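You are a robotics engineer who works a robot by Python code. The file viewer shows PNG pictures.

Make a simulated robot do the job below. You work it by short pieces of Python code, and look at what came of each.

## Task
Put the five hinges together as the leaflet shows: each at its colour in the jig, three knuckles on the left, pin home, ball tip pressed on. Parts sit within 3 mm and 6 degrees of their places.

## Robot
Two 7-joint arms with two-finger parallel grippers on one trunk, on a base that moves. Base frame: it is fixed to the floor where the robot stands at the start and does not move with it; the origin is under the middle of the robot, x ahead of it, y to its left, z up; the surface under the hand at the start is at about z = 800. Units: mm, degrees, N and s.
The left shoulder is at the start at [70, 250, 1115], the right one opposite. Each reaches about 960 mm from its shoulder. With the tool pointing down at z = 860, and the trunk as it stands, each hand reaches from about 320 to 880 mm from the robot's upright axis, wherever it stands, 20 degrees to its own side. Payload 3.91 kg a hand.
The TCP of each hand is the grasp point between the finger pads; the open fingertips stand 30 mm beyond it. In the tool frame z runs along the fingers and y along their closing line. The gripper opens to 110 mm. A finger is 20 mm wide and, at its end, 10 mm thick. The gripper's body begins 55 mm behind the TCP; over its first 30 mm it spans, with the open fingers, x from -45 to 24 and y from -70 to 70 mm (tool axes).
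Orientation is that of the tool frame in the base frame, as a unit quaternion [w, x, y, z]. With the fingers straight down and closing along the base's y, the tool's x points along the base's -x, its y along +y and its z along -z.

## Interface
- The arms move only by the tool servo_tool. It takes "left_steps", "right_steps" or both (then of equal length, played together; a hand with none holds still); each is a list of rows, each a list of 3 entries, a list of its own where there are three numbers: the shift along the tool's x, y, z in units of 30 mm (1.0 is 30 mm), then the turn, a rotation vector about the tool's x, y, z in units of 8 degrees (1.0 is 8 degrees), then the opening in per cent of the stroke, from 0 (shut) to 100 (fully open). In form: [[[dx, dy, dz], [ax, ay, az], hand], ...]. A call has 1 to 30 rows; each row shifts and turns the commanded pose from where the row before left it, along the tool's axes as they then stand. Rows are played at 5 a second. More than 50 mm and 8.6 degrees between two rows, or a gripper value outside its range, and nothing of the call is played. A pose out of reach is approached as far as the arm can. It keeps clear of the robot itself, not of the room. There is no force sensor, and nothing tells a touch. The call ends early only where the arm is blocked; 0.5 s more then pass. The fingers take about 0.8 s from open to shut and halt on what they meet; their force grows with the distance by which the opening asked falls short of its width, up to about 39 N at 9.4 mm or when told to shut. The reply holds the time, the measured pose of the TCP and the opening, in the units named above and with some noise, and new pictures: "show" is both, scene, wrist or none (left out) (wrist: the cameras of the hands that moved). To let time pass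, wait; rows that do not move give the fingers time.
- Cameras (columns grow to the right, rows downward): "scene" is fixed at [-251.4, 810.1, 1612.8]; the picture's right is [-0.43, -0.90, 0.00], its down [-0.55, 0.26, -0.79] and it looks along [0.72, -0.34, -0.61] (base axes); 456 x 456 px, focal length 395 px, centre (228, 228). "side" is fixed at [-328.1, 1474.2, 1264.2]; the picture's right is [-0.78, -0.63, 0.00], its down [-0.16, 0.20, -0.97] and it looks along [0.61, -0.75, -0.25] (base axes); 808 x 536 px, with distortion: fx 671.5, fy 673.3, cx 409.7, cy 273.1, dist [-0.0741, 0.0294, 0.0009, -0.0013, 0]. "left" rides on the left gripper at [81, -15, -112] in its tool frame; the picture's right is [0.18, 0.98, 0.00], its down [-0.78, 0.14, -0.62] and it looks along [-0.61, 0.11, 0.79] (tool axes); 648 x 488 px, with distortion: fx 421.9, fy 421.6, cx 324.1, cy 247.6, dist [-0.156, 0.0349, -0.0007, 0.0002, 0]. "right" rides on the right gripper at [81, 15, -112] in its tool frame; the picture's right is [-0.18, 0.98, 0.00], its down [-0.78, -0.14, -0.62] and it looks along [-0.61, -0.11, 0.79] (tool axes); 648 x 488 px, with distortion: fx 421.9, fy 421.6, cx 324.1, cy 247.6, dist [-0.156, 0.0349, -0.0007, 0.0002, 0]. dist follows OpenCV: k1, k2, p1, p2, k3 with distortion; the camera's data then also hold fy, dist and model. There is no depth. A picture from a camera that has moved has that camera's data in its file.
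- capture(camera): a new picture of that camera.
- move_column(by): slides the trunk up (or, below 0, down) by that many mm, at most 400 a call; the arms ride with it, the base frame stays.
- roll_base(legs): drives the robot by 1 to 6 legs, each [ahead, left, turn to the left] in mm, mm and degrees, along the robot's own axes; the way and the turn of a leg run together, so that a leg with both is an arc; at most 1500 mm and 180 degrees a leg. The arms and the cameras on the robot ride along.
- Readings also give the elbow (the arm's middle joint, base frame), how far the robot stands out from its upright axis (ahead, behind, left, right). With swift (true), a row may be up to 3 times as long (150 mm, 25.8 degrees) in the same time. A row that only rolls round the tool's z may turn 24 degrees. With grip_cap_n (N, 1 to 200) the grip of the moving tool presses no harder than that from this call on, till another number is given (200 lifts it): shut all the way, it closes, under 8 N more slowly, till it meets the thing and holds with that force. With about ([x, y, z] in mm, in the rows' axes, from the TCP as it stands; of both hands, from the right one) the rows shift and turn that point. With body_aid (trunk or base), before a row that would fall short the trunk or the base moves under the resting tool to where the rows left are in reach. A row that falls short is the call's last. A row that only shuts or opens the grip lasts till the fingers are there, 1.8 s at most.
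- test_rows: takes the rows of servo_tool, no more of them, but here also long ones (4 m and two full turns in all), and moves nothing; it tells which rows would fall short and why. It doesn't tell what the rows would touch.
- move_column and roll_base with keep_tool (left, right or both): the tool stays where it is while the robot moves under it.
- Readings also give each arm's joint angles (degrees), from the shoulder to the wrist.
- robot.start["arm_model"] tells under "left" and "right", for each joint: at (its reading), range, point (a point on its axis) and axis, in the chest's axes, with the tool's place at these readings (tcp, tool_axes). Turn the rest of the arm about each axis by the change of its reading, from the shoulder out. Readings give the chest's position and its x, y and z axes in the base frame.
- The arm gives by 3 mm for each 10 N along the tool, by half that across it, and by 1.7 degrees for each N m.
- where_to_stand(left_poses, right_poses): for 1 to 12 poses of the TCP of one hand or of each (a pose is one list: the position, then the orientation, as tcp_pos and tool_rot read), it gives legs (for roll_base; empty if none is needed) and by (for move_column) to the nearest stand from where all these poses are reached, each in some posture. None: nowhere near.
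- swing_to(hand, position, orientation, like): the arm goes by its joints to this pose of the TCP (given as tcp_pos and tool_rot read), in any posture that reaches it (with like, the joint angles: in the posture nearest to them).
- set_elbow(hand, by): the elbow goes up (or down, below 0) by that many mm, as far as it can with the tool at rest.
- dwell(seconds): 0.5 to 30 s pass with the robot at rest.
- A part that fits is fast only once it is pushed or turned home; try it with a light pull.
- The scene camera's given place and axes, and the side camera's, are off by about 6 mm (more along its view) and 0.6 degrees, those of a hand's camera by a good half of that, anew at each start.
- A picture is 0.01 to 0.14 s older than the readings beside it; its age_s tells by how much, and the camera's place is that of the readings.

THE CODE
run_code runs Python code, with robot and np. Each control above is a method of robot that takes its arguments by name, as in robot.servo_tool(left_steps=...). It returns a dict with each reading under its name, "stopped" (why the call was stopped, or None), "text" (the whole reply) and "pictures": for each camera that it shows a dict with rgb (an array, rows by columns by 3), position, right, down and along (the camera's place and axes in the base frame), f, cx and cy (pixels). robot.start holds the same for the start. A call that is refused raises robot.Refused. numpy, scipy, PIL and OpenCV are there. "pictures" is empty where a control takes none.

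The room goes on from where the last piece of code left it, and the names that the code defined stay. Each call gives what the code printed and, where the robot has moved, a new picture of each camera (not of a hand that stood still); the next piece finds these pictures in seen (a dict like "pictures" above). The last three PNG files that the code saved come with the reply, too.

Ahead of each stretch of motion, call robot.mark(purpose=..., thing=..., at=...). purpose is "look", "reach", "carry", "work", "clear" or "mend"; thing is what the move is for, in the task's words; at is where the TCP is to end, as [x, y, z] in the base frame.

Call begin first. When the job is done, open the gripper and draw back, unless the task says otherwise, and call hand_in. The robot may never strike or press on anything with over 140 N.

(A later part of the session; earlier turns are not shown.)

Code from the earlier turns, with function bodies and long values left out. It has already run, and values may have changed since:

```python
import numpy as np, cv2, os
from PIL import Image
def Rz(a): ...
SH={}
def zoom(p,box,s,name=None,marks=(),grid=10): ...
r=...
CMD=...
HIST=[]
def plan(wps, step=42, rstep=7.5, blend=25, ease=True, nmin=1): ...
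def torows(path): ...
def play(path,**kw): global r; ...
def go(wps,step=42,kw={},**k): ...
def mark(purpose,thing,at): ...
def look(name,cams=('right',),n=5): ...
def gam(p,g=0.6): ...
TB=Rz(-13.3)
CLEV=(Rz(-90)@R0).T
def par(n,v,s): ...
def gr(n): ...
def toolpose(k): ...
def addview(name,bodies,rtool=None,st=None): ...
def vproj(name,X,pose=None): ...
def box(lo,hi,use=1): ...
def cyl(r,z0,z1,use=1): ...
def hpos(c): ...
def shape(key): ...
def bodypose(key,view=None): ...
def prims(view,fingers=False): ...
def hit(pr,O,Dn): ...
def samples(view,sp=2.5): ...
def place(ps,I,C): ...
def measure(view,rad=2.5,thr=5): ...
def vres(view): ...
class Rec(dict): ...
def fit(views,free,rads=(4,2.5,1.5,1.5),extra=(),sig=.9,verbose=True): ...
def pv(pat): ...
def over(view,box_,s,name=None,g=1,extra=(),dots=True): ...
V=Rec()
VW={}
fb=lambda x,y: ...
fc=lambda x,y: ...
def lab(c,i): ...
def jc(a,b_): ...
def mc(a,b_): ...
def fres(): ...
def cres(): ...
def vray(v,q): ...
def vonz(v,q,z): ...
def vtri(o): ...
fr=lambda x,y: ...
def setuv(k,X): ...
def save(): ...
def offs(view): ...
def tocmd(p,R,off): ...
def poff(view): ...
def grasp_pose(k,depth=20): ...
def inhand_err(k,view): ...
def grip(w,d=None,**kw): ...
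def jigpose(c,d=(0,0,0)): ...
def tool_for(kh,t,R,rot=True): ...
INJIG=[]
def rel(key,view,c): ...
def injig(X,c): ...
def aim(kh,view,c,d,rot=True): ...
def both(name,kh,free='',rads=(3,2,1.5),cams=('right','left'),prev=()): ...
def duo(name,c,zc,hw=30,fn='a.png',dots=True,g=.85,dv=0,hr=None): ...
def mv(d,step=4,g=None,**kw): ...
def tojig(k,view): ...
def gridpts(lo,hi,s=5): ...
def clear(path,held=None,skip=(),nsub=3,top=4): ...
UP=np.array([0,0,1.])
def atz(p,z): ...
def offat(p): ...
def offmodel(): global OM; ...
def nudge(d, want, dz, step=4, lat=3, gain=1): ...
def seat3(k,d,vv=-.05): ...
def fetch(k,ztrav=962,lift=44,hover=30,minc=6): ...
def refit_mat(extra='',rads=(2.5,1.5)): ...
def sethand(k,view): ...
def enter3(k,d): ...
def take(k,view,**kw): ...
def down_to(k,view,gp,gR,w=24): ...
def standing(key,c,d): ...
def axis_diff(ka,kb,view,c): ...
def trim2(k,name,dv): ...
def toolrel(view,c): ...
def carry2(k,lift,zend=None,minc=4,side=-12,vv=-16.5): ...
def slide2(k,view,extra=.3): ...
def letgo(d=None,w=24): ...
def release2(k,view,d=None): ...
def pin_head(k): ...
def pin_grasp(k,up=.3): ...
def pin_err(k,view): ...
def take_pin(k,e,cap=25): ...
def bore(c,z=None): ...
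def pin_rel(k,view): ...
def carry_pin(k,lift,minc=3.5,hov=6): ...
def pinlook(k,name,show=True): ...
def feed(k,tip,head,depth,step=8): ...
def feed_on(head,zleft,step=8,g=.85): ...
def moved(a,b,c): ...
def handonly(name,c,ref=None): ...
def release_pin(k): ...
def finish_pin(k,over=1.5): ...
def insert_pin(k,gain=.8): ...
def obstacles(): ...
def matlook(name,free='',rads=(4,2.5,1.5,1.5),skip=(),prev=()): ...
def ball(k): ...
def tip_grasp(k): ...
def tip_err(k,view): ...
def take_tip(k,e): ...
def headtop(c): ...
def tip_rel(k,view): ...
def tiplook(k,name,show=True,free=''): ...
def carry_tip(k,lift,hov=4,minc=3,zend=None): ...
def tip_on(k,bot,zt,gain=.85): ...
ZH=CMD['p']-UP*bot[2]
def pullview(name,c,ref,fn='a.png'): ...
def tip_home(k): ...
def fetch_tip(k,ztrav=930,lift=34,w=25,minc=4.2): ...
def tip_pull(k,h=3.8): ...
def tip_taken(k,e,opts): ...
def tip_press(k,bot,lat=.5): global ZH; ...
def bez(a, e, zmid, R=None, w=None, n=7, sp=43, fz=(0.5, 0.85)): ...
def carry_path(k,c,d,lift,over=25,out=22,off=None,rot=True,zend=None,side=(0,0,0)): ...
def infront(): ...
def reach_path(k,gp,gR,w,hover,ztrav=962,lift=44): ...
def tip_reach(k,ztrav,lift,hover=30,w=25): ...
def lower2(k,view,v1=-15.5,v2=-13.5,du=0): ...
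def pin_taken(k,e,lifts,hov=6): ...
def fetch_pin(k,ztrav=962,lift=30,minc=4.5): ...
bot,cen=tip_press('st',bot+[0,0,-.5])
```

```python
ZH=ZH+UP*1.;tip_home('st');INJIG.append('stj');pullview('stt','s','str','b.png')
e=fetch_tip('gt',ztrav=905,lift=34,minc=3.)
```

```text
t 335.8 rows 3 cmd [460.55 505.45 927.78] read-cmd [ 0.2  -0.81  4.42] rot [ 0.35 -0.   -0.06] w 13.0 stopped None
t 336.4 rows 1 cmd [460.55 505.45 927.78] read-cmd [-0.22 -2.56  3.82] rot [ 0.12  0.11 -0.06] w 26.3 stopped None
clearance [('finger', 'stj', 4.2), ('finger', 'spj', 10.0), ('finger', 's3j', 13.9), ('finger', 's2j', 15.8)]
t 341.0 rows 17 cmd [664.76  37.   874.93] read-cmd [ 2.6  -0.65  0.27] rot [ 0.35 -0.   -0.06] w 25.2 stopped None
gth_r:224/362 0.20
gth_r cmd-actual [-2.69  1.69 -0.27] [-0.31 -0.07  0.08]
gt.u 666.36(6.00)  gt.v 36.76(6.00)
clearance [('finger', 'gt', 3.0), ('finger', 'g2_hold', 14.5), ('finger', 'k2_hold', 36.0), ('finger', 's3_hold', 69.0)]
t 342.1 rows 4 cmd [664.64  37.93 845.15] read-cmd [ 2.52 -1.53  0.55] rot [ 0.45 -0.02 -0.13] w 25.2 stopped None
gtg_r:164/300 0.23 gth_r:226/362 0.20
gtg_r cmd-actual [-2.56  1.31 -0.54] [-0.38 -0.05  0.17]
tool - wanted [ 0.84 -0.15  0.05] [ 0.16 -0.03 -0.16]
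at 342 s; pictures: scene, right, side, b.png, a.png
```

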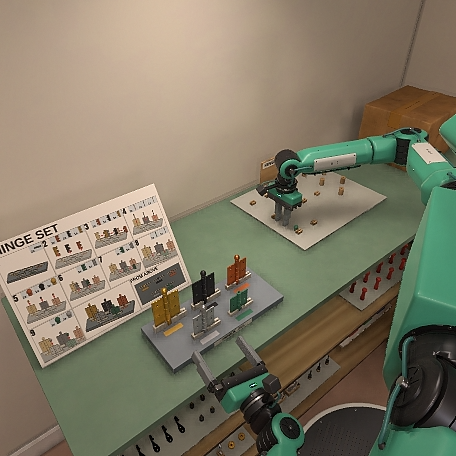

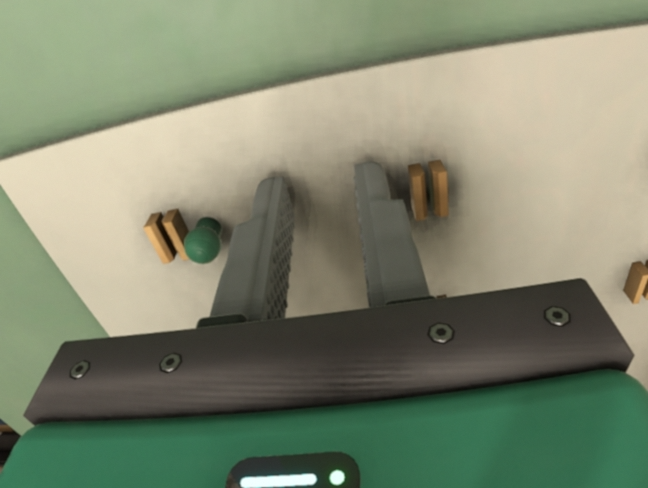

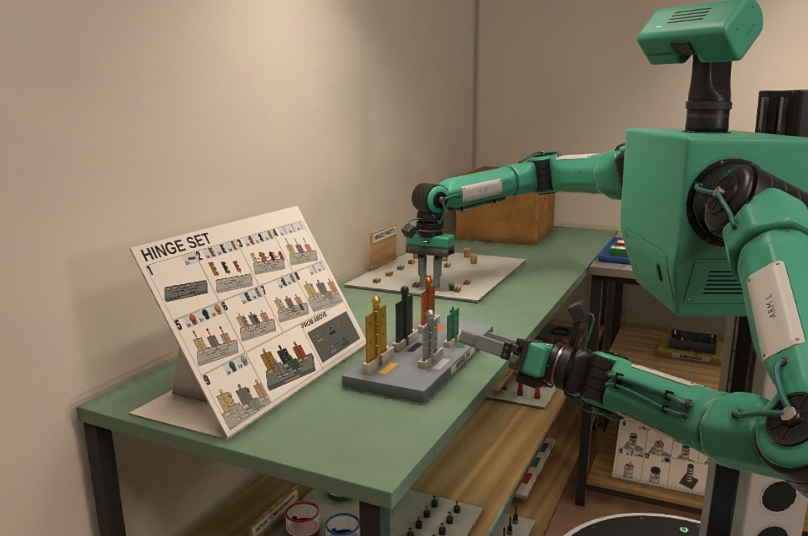

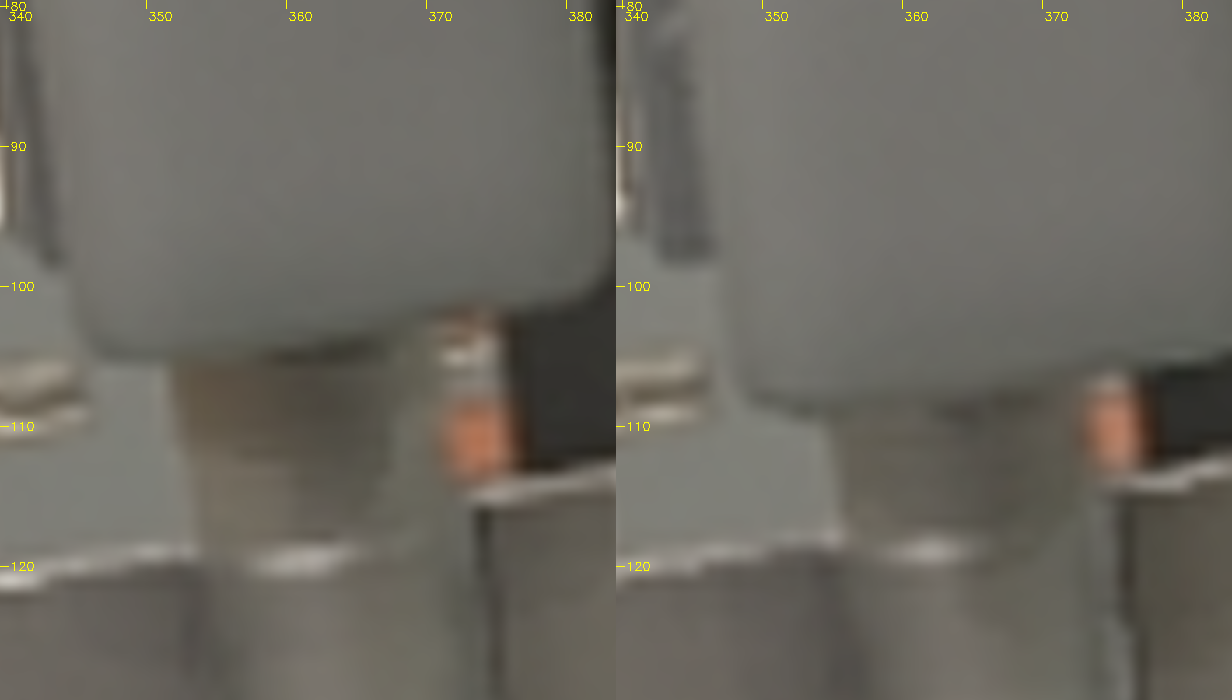

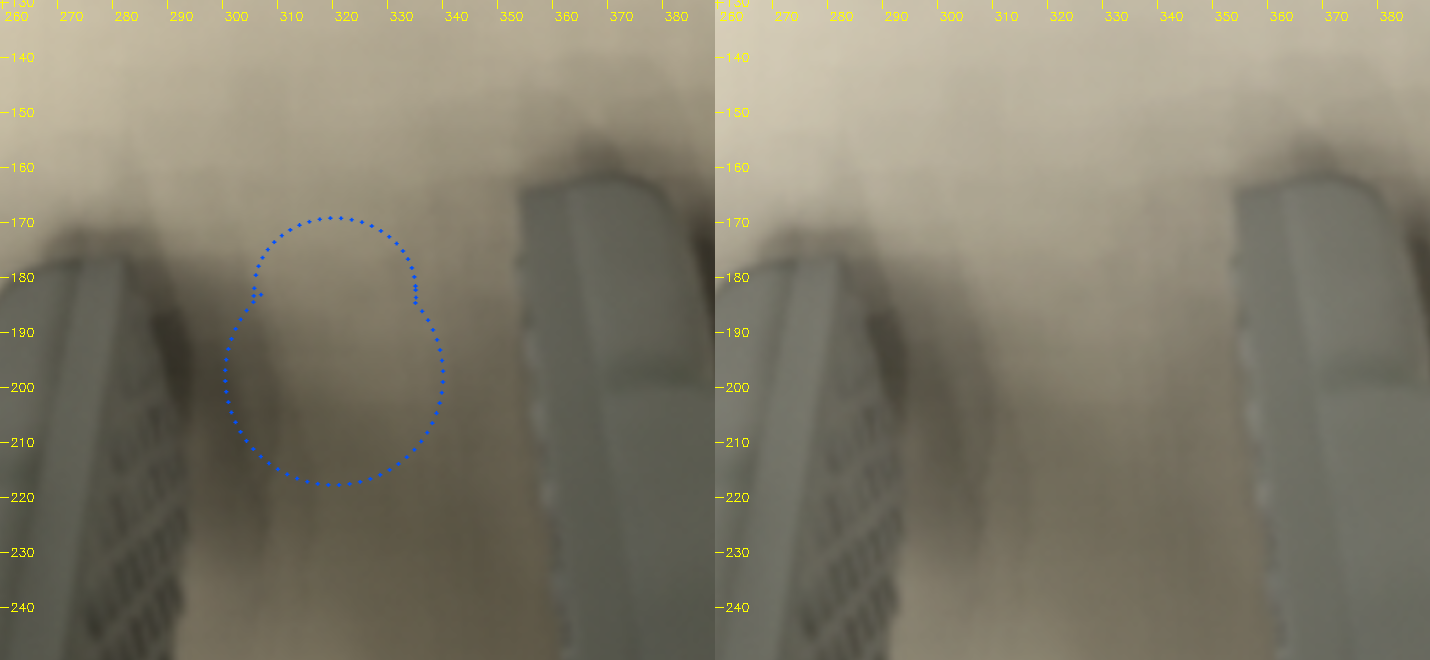

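```python
a1=over('gth_r',(100,60,480,340),1.9);a2=over('gtg_r',(100,60,480,340),1.9)
Image.fromarray(np.hstack([a1,a2])).save('a.png')
look('gtx',('right',));Image.fromarray(zoom(gam(SH['gtx_r'],.8),(130,180,270,290),8)).save('b.png')
print(np.array([TB@h['p'] for h in HIST[-4:]]))
print(r['text'][:1500])
```

```text
[[460.55 505.45 927.78]
 [460.55 505.45 927.78]
 [664.76  37.   874.93]
 [664.64  37.93 845.15]]
clock: 342.1
left_tcp_pos: [207.4, 599.6, 887.8]
left_tool_rot: [-0.178, 0.654, -0.069, 0.732]
left_gripper_width: 110.0
left_joint angles: [25.2, 64.4, -74.7, 136.8, 108.3, 46.6, 92.4]
left_elbow: [-283.3, 773.0, 945.7]
right_tcp_pos: [640.9, 188.9, 845.7]
right_tool_rot: [-0.001, 0.619, 0.785, 0.002]
right_gripper_width: 25.2
right_joint angles: [73.9, 71.3, -82.1, 106.6, -97.1, 84.1, -30.3]
right_elbow: [511.0, -157.4, 1076.4]
right joints allow a turn about the tool's z of: [200.0, -140.0]
trunk travel left (down, up): [-548.0, 392.0]
robot x, y, heading: [-38.7, 203.9, 37.9]
stands out: [597.0, 290.0, 673.0, 697.0]
chest position: [-33.6, 203.4, 1112.5]
chest axes: [[0.7894, 0.6139, -0.0026], [-0.6139, 0.7894, 0.0004], [0.0023, 0.0013, 1.0]]
at 342 s; pictures: a.png, b.png
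```

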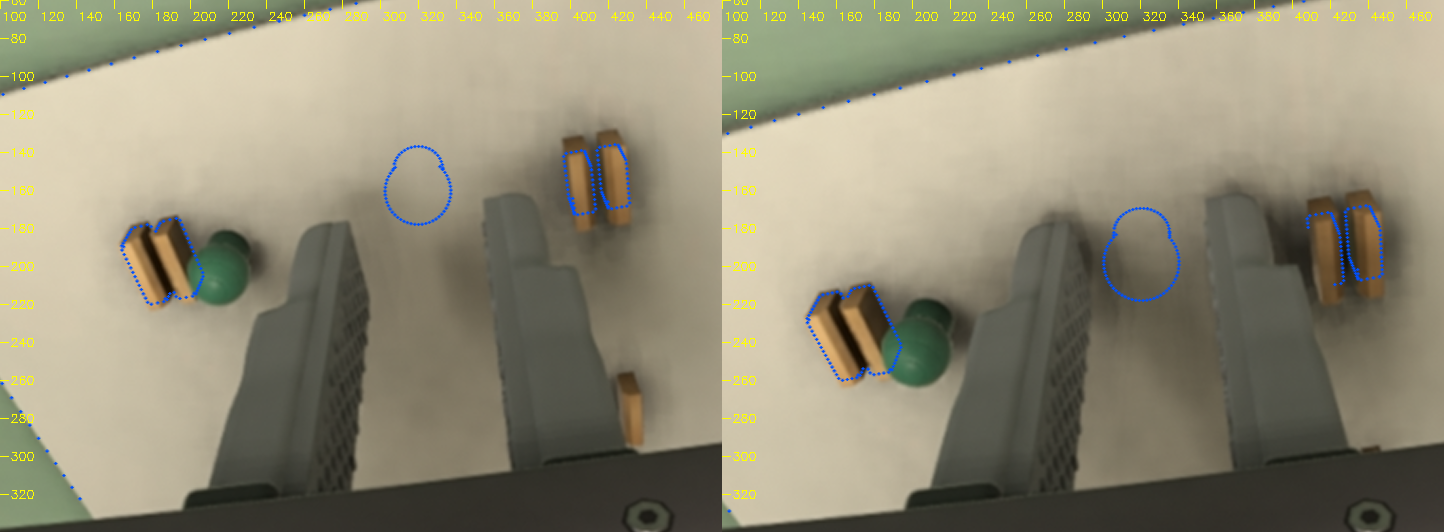

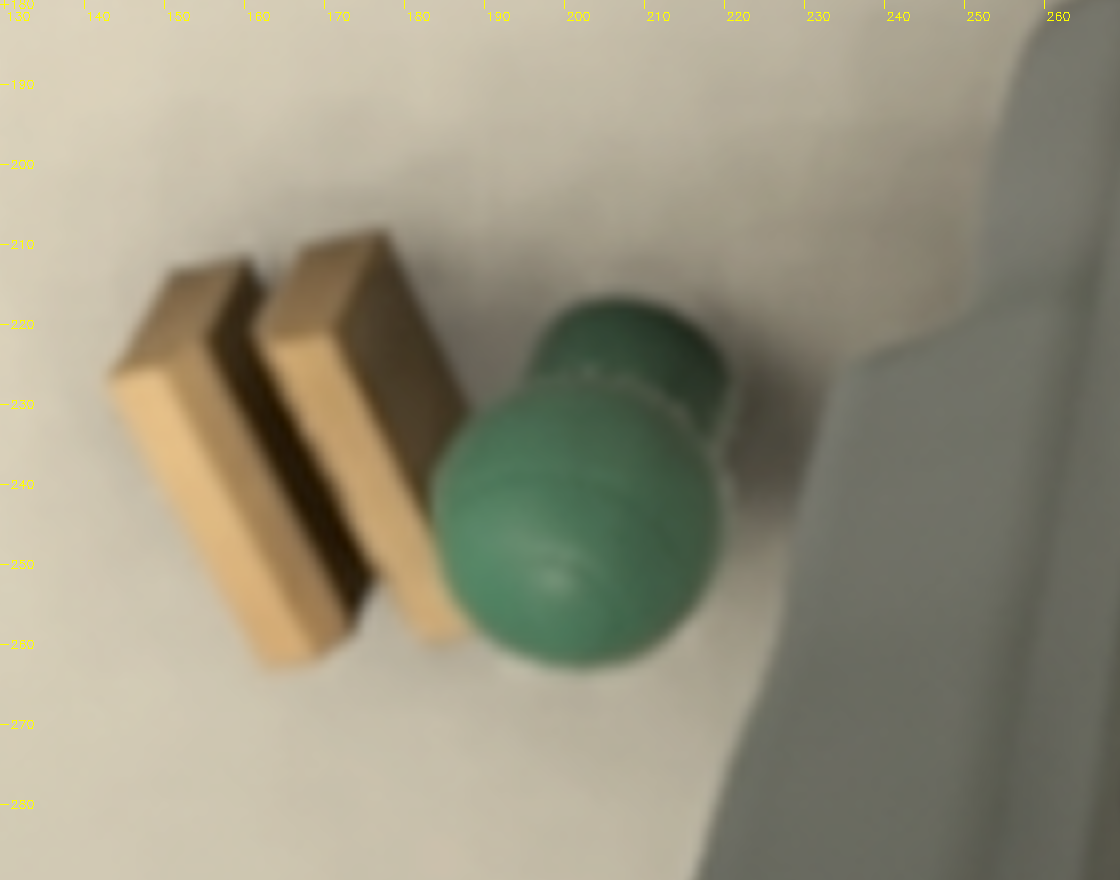

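```python
print([(k,round(V[k],2)) for k in V if k.startswith('k2.') or k.startswith('gt.')]);print(shape('k2x'));print([k for k in V if k.startswith('hold') or k.startswith('h.') or k.startswith('x.')])
from scipy.optimize import least_squares
def res(x): return np.r_[vproj('gtg_r',np.r_[x,V['mat.z']+V['t.zb']])-[201,244.5],vproj('gth_r',np.r_[x,V['mat.z']+V['t.zb']])-[214.5,204]]
s=least_squares(res,[620,20]);print(s.x,s.fun)
par('gt.u',s.x[0],3);par('gt.v',s.x[1],3)
addview('gtx_r',VW['gtg_r']['bodies']);fit(['gtx_r'],'Tgtx_r.*',rads=(4,2.5),verbose=False)
fit(['gth_r','gtg_r','gtx_r'],'Tgt[hgx]_r.* gt.[uv]',rads=(3,2,1.5));pv('gt.[uv]');poff('gtx_r')
Image.fromarray(np.hstack([over('gth_r',(140,150,260,250),6),over('gtx_r',(125,190,245,290),6)])).save('a.png')
for o in obstacles():
    if o[0]=='k2_hold': print(o)
```

```text
[('k2.u', np.float64(597.33)), ('k2.ru', np.float64(0.12)), ('k2.v', np.float64(45.7)), ('k2.rv', np.float64(-0.05)), ('k2.z', np.float64(0.08)), ('k2.rz', np.float64(1.89)), ('gt.u', np.float64(666.36)), ('gt.ru', np.float64(-0.0)), ('gt.v', np.float64(36.76)), ('gt.rv', np.float64(-0.0)), ('gt.z', np.float64(0.03)), ('gt.rz', np.float64(0.0))]
[('box', array([ -4.06, -19.7 ,   4.92]), array([2.53, 8.79, 4.92]), 4), ('box', array([  4.06, -19.7 ,   4.92]), array([2.53, 8.79, 4.92]), 4)]
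['hold.w0', 'hold.w1', 'hold.b0', 'hold.b1', 'hold.h']
[613.61  23.58] [ 0.32 -0.12 -0.35  0.12]
gth_r:274/338 0.20 gtg_r:211/256 0.24 gtx_r:211/256 0.26
gt.u 613.76(0.09)  gt.v 23.39(0.09)
gtx_r cmd-actual [-2.55  1.32 -0.5 ] [-0.38 -0.05  0.17]
('k2_hold', 'box', array([593.92,  25.87, 813.05]), array([[ 1.  , -0.03, -0.  ],
       [ 0.03,  1.  , -0.  ],
       [ 0.  ,  0.  ,  1.  ]]), array([2.53, 8.79, 4.92]))
('k2_hold', 'box', array([602.04,  26.14, 813.06]), array([[ 1.  , -0.03, -0.  ],
       [ 0.03,  1.  , -0.  ],
       [ 0.  ,  0.  ,  1.  ]]), array([2.53, 8.79, 4.92]))
at 342 s; pictures: a.png
```

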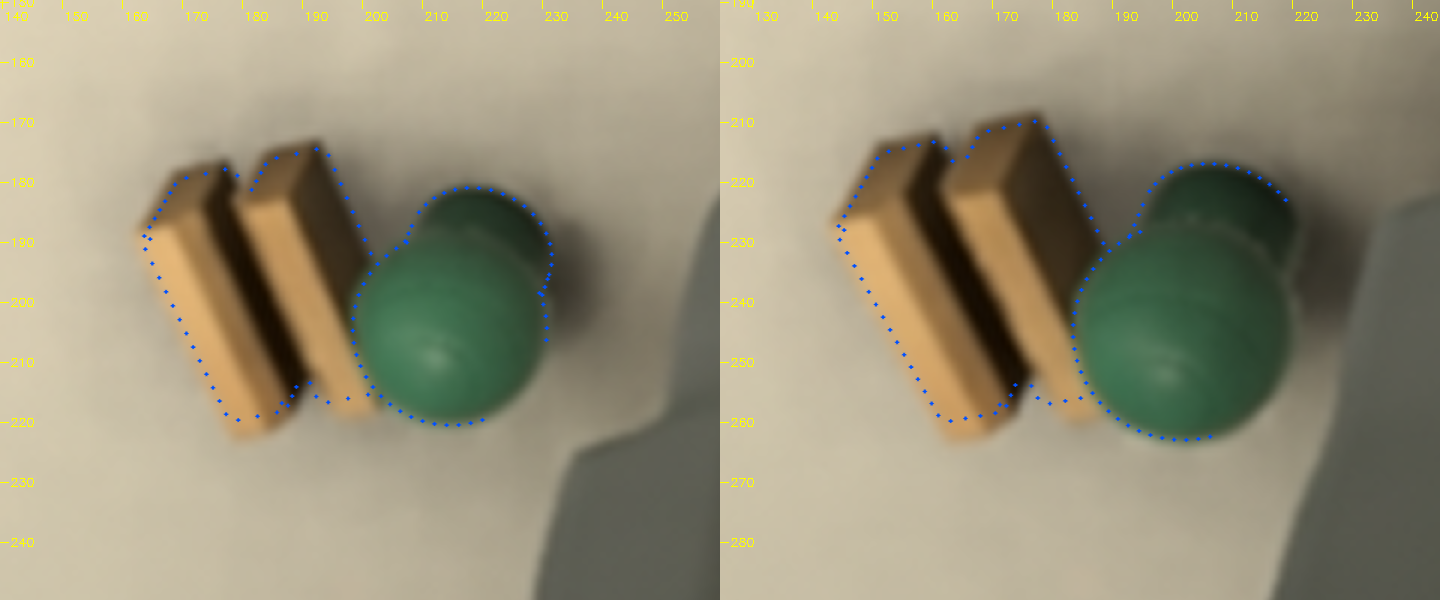

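```python
_tip_grasp=tip_grasp;GY=-90
def tip_grasp(k):
    if k!='gt': return _tip_grasp(k)
    return bodypose(k)[0]+[4.,0,37.7],Rz(V['k2.rz']+GY)@CLEV.T
def gt_path():
    gp,gR=tip_grasp('gt');cp,cR=tocmd(gp,gR,offat(gp));p0=CMD['p'];h=cp+UP*30
    return plan([(p0+UP*24,None,None,14),(h+UP*3,cR,25,30),(h,cR,25,8)],rstep=8.2),cp,cR
for GY in(-90,90):
    path,cp,cR=gt_path();print(GY,len(path),TB@cp);clear(path,skip=('mat',),top=4)
    sv=dict(CMD);CMD.update(p=path[-1][0],R=cR,g=25/1.1);dn=plan([(cp,cR,25,12)]);clear(dn+[(cp,cR,15/1.1)],skip=('mat',),top=4);CMD.update(sv)
    print(robot.test_rows(right_steps=torows(path+dn))['text'][:300])
    print(np.round([np.linalg.norm(x[1])*8 for x in torows(path)],1))
```

```text
-90 14 [617.    24.12 845.28]
clearance [('finger', 'g2_hold', 14.6), ('finger', 'gt', 20.7), ('finger', 'k2_hold', 29.1), ('finger', 'o2_hold', 50.8)]
clearance [('finger', 'gt', 0.1), ('finger', 'k2_hold', 2.0), ('finger', 'o2_hold', 39.8), ('body', 'gt', 74.4)]
every row is in reach
[0.  1.  5.4 8.  8.1 8.1 8.1 8.1 8.1 8.1 8.1 8.1 6.8 2.3]
90 15 [617.    24.12 845.28]
clearance [('finger', 'g2_hold', 14.6), ('finger', 'gt', 18.0), ('finger', 'k2_hold', 29.1), ('finger', 'o2_hold', 50.8)]
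clearance [('finger', 'gt', 0.1), ('finger', 'k2_hold', 2.0), ('finger', 'o2_hold', 39.8), ('body', 'gt', 74.5)]
every row is in reach
[0.  0.8 4.7 7.5 7.8 7.8 7.8 7.8 7.8 7.8 7.8 7.8 7.7 6.3 2.1]
at 342 s; pictures: scene, side
```

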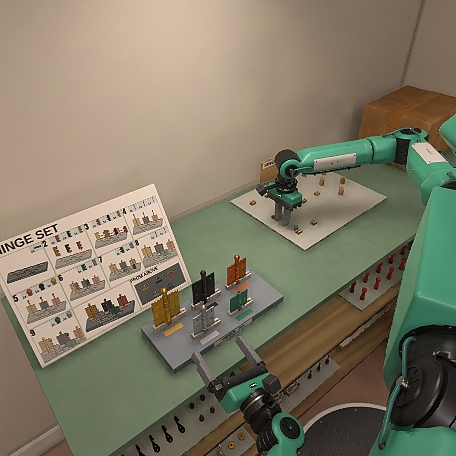

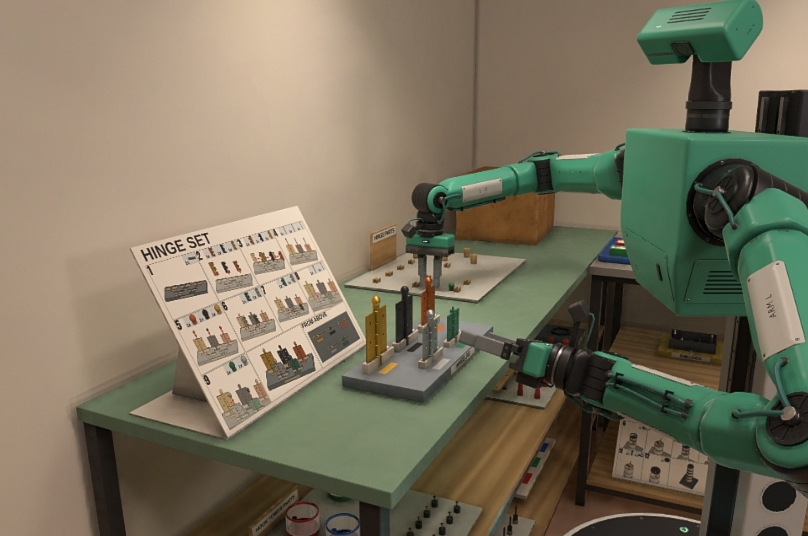

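```python
GY=-90;path,cp,cR=gt_path()
mark('mend','green ball tip',cp);play(path);vh=matlook('gth2',free='gt.u gt.v');pv('gt.[uv]')
print(toolpose(vh)[0]-tip_grasp('gt')[0])
Image.fromarray(over(vh,(240,90,410,230),6)).save('a.png')
```

```text
t 345.2 rows 14 cmd [617.    24.12 875.28] read-cmd [ 1.82 -0.13 -0.48] rot [ 0.21 -0.13  0.06] w 25.2 stopped None
gth2_r:191/244 0.39
gth2_r cmd-actual [-1.61 -0.21  0.68] [-0.25 -0.01 -0.09]
gt.u 613.82(0.23)  gt.v 24.85(0.18)
[ 0.79 -0.52 28.77]
at 345 s; pictures: scene, right, side, a.png
```

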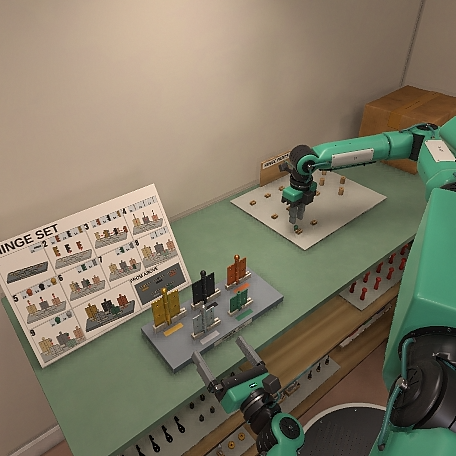

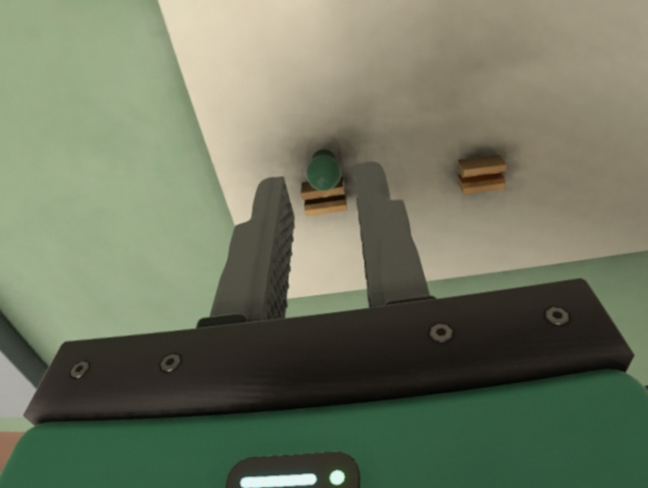

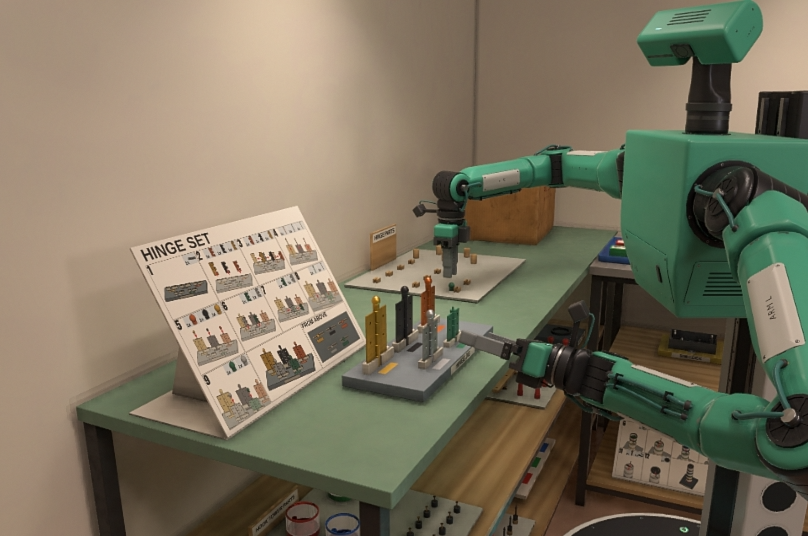

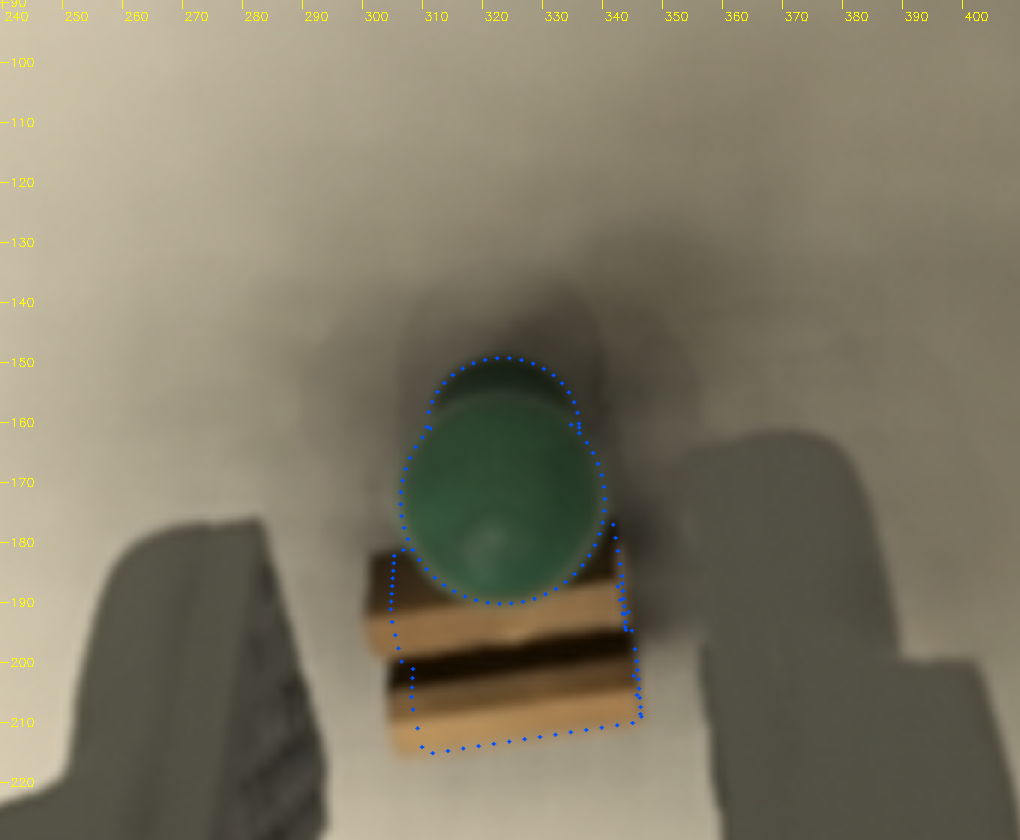

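```python
p0=CMD['p'].copy();tg=p0+TB.T@np.array([-.3,.5,-28.6])
mark('reach','green ball tip',tg)
go([(tg+UP*16,None,None,18),(tg,None,None,9)])
vg=matlook('gtg2',free='gt.[uv]',prev=[vh]);e=tip_err('gt',vg);pv('gt.[uv]')
Image.fromarray(np.hstack([over(vg,(255,140,395,270),5.),over(vg,(255,140,395,270),5.,dots=False,g=.7)])).save('a.png')
```

```text
t 346.3 rows 4 cmd [616.7   24.62 846.68] read-cmd [ 1.19 -0.21 -0.68] rot [0.12 0.11 0.17] w 25.2 stopped None
gtg2_r:154/238 0.30 gth2_r:192/245 0.39
gtg2_r cmd-actual [-1.61 -0.29  0.69] [-0.18 -0.03 -0.21]
tool - wanted [0.43 0.13 0.16] [ 0.06 -0.07  0.13]
gt.u 613.88(0.11)  gt.v 24.78(0.12)
at 346 s; pictures: scene, right, side, a.png
```

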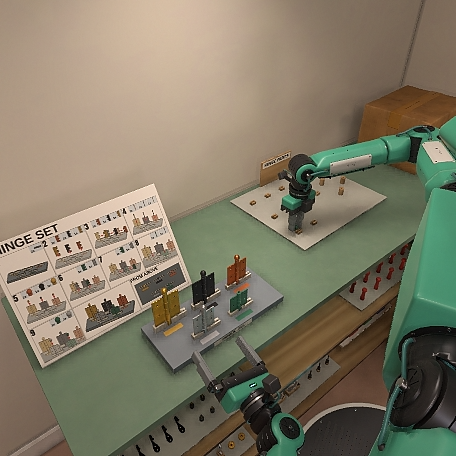

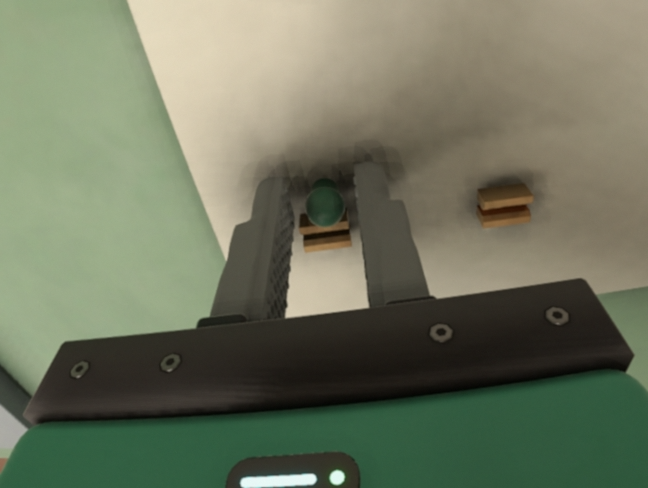

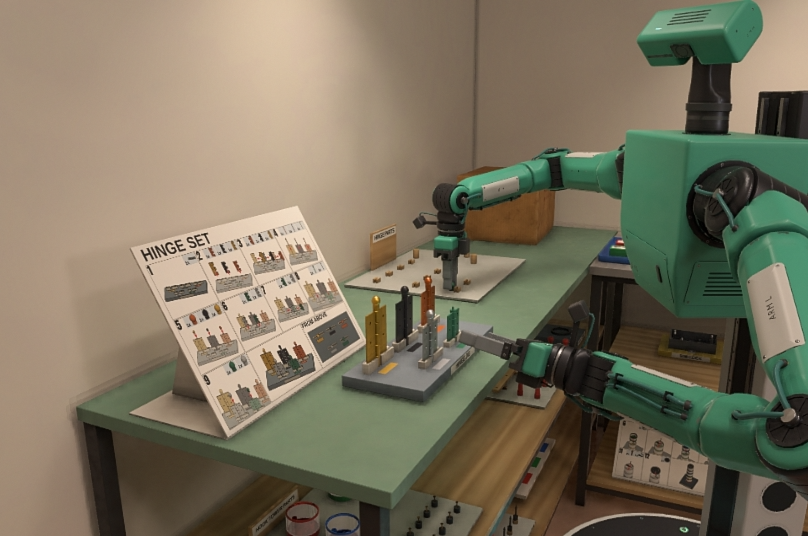

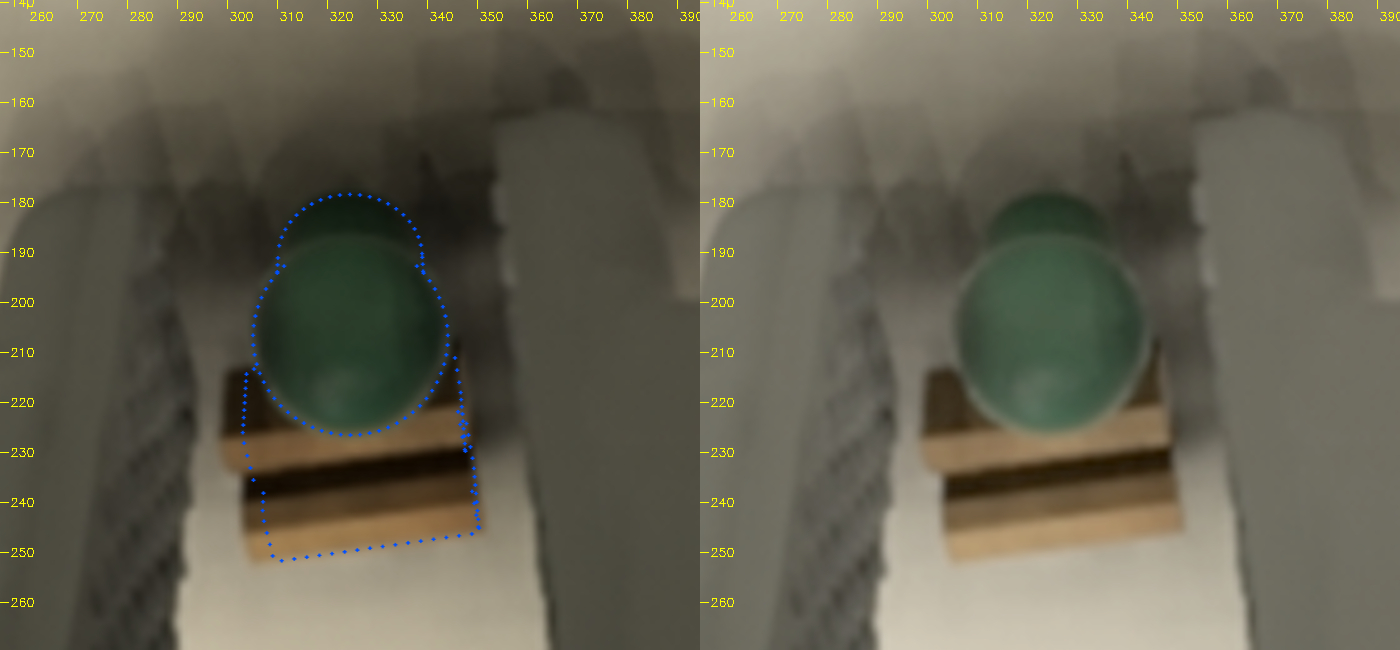

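```python
tip_taken('gt',e*0,((44,None),(52,None)))
print(r['right_gripper_width'])
```

```text
t 346.9 rows 1 cmd [616.7   24.62 846.68] read-cmd [ 1.85 -0.47 -0.78] rot [0.12 0.11 0.17] w 13.5 stopped None
gtc_r:64/115 0.12
gtc_r cmd-actual [-2.47  0.7   0.69] [-0.18 -0.07 -0.23]
ball in hand [ -1.02  -5.27 -25.74]
gtc_r:90/143 0.14
gth.u 0.11(0.15)  gth.ru 0.18(2.89)  gth.v -5.06(0.30)  gth.rv 0.16(1.78)  gth.z -25.86(0.42)  gth.rz 0.00(0.01)
44 None 19 [462.76 402.22 931.16]
clearance [('held', 'k2_hold', -0.1), ('finger', 'k2_hold', 3.7), ('held', 'gpj', 4.0), ('finger', 'gpj', 12.0), ('held', 'g3j', 13.6), ('held', 'g2j', 13.7), ('finger', 'g3j', 21.6), ('finger', 'g2j', 21.8)]
52 None 19 [462.76 402.22 931.16]
clearance [('held', 'k2_hold', -0.0), ('finger', 'k2_hold', 3.8), ('held', 'gpj', 4.0), ('finger', 'gpj', 12.0), ('held', 'g3j', 13.6), ('held', 'g2j', 13.7), ('finger', 'g3j', 21.6), ('finger', 'g2j', 21.8)]
13.5
at 347 s; pictures: scene, right, side, a.png
```

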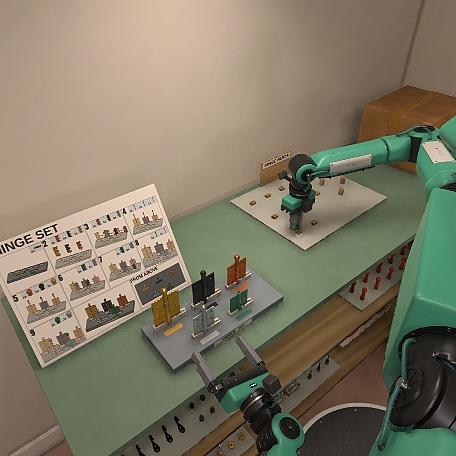

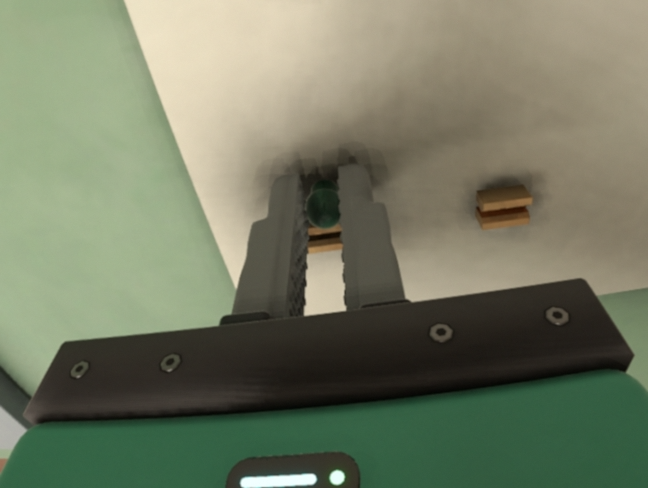

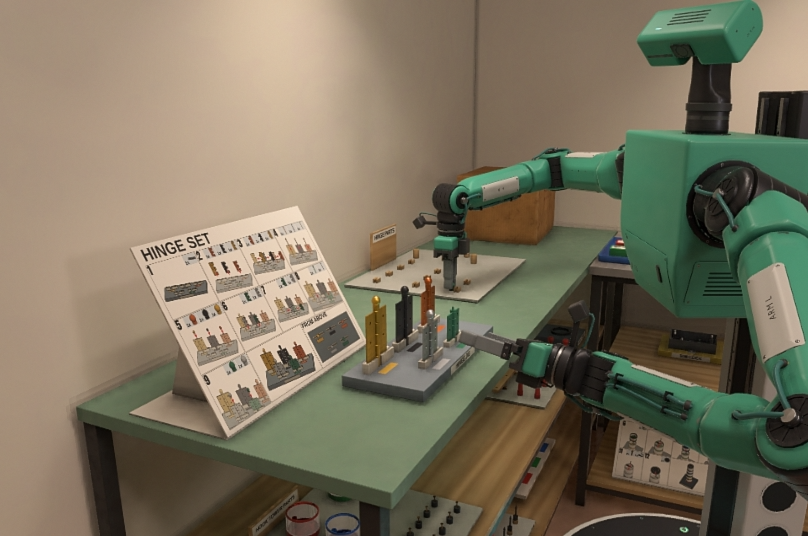

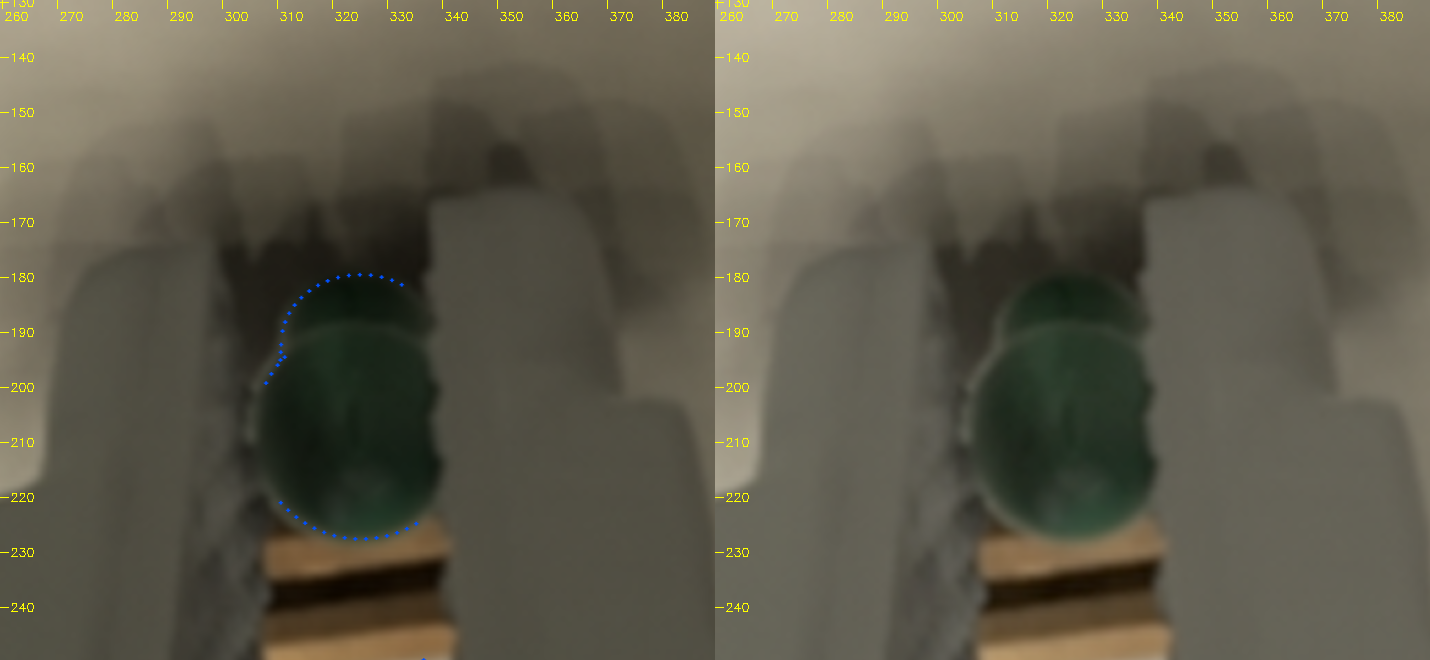

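```python
k='gt';c='g';d=injig(headtop(c),c)+[-.8,0,V['p.hs']+4+V['t.zb']]
path,cp=carry_path(k,c,d,48,over=18,out=14,off=offat(jigpose(c,d+[0,0,25])[0]),rot=False)
path=[(p+TB.T@[b,0,0],R,g) for (p,R,g),b in zip(path,[1.,1.5,1.]+[0]*40)]
clear(path,k+'h',skip=('mat','k2_hold'),top=6)
rows=torows(path);print(len(rows),max(np.linalg.norm(x[0])*30 for x in rows),max(np.linalg.norm(x[1])*8 for x in rows))
mark('carry','green ball tip',cp-UP*10);play(path)
bot,cen=tiplook(k,k+'p')
```

```text
clearance [('held', 'gpj', 4.0), ('finger', 'gpj', 12.0), ('held', 'g3j', 13.6), ('held', 'g2j', 13.7), ('finger', 'g3j', 21.6), ('finger', 'g2j', 21.8)]
19 35.56352954995455 7.338179580603718
t 351.5 rows 19 cmd [461.96 402.22 931.16] read-cmd [ 0.21 -2.83  1.44] rot [0.69 0.12 0.02] w 13.2 stopped None
gtp_r:974/1185 0.25 gtp_l:1555/1718 0.24
gtp_r cmd-actual [-0.26  2.47 -1.74] [-0.59 -0.   -0.  ]
gth.u 0.02(0.13)  gth.ru 0.02(0.66)  gth.v -4.82(0.25)  gth.rv -0.06(0.47)  gth.z -25.55(0.35)  gth.rz -0.00(0.01)
gt socket [-0.61 -0.49  9.53] ball [-0.65 -0.59 21.65] lean(u,v) [-0.16 -0.49]
at 352 s; pictures: scene, right, side, a.png
```

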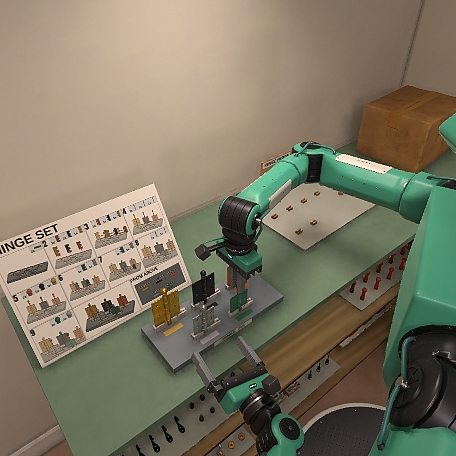

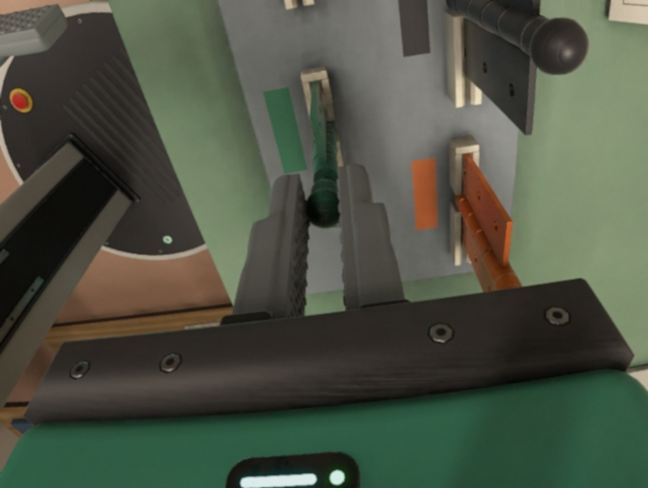

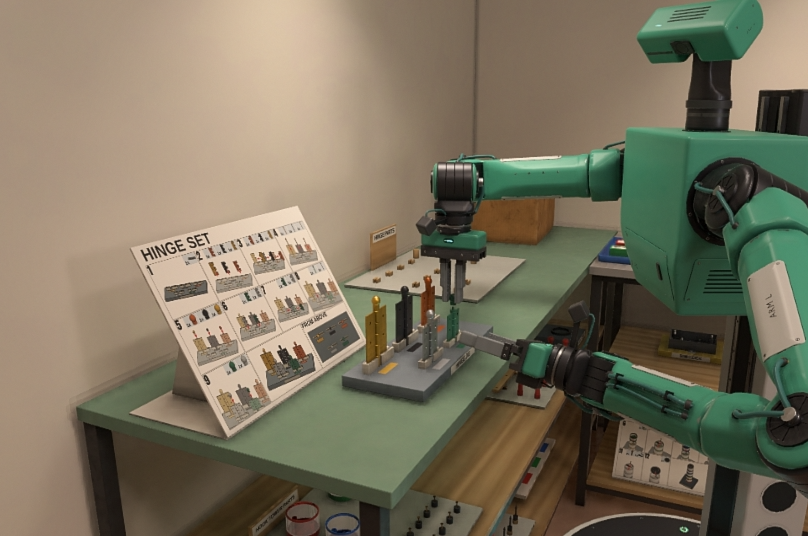

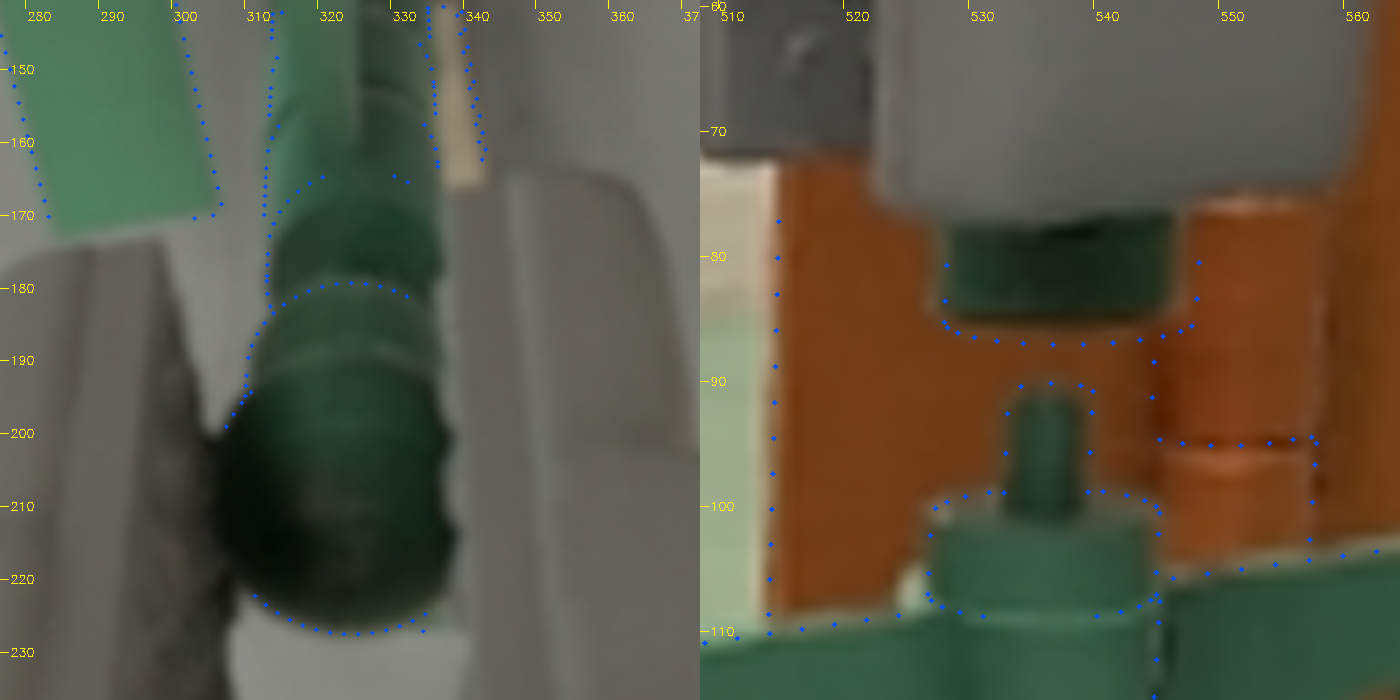

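```python
par('gth.z',-24.6,.5);par('gth.v',-4.2,.5)
fit(['gtp_r','gtp_l'],'Tgtp_?.* gth.* g3j.* g2j.* gpj.*',rads=(1.3,1.3,1.2));pv('gth.*');bot,cen=tip_rel('gt','gtp_r');duo('gtp','g',V['H.g']+12,20)
```

```text
gtp_r:927/1186 0.24 gtp_l:1495/1718 0.23
gth.u 0.10(0.12)  gth.ru -0.08(0.66)  gth.v -4.20(0.19)  gth.rv -0.11(0.47)  gth.z -24.68(0.24)  gth.rz 0.00(0.01)
gt socket [-0.52  0.11 10.2 ] ball [-0.56  0.02 22.32] lean(u,v) [-0.19 -0.4 ]
at 352 s; pictures: a.png
```

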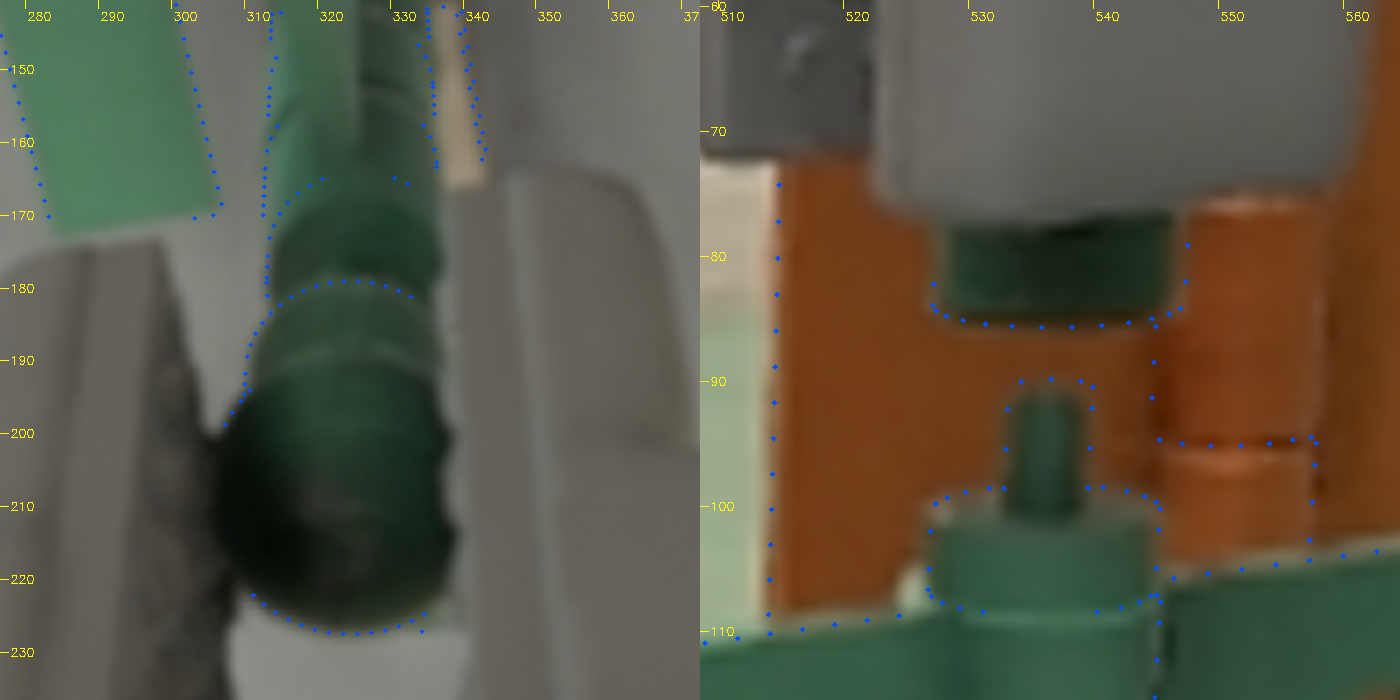

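```python
tip_on('gt',bot,3,gain=.6);bot,cen=tiplook('gt','gtq')
```

```text
t 352.5 rows 4 cmd [462.28 402.16 923.96] read-cmd [ 0.55 -2.61  1.94] rot [0.53 0.14 0.02] w 13.2 stopped None
gtq_r:952/1192 0.25 gtq_l:1554/1702 0.25
gtq_r cmd-actual [-0.12  1.64 -2.2 ] [-0.44  0.01  0.02]
gth.u 0.11(0.12)  gth.ru 0.12(0.64)  gth.v -3.94(0.20)  gth.rv -0.10(0.47)  gth.z -24.39(0.27)  gth.rz -0.00(0.01)
gt socket [-0.13  1.06  3.83] ball [-0.17  0.96 15.95] lean(u,v) [-0.2  -0.45]
at 353 s; pictures: scene, right, side, a.png
```

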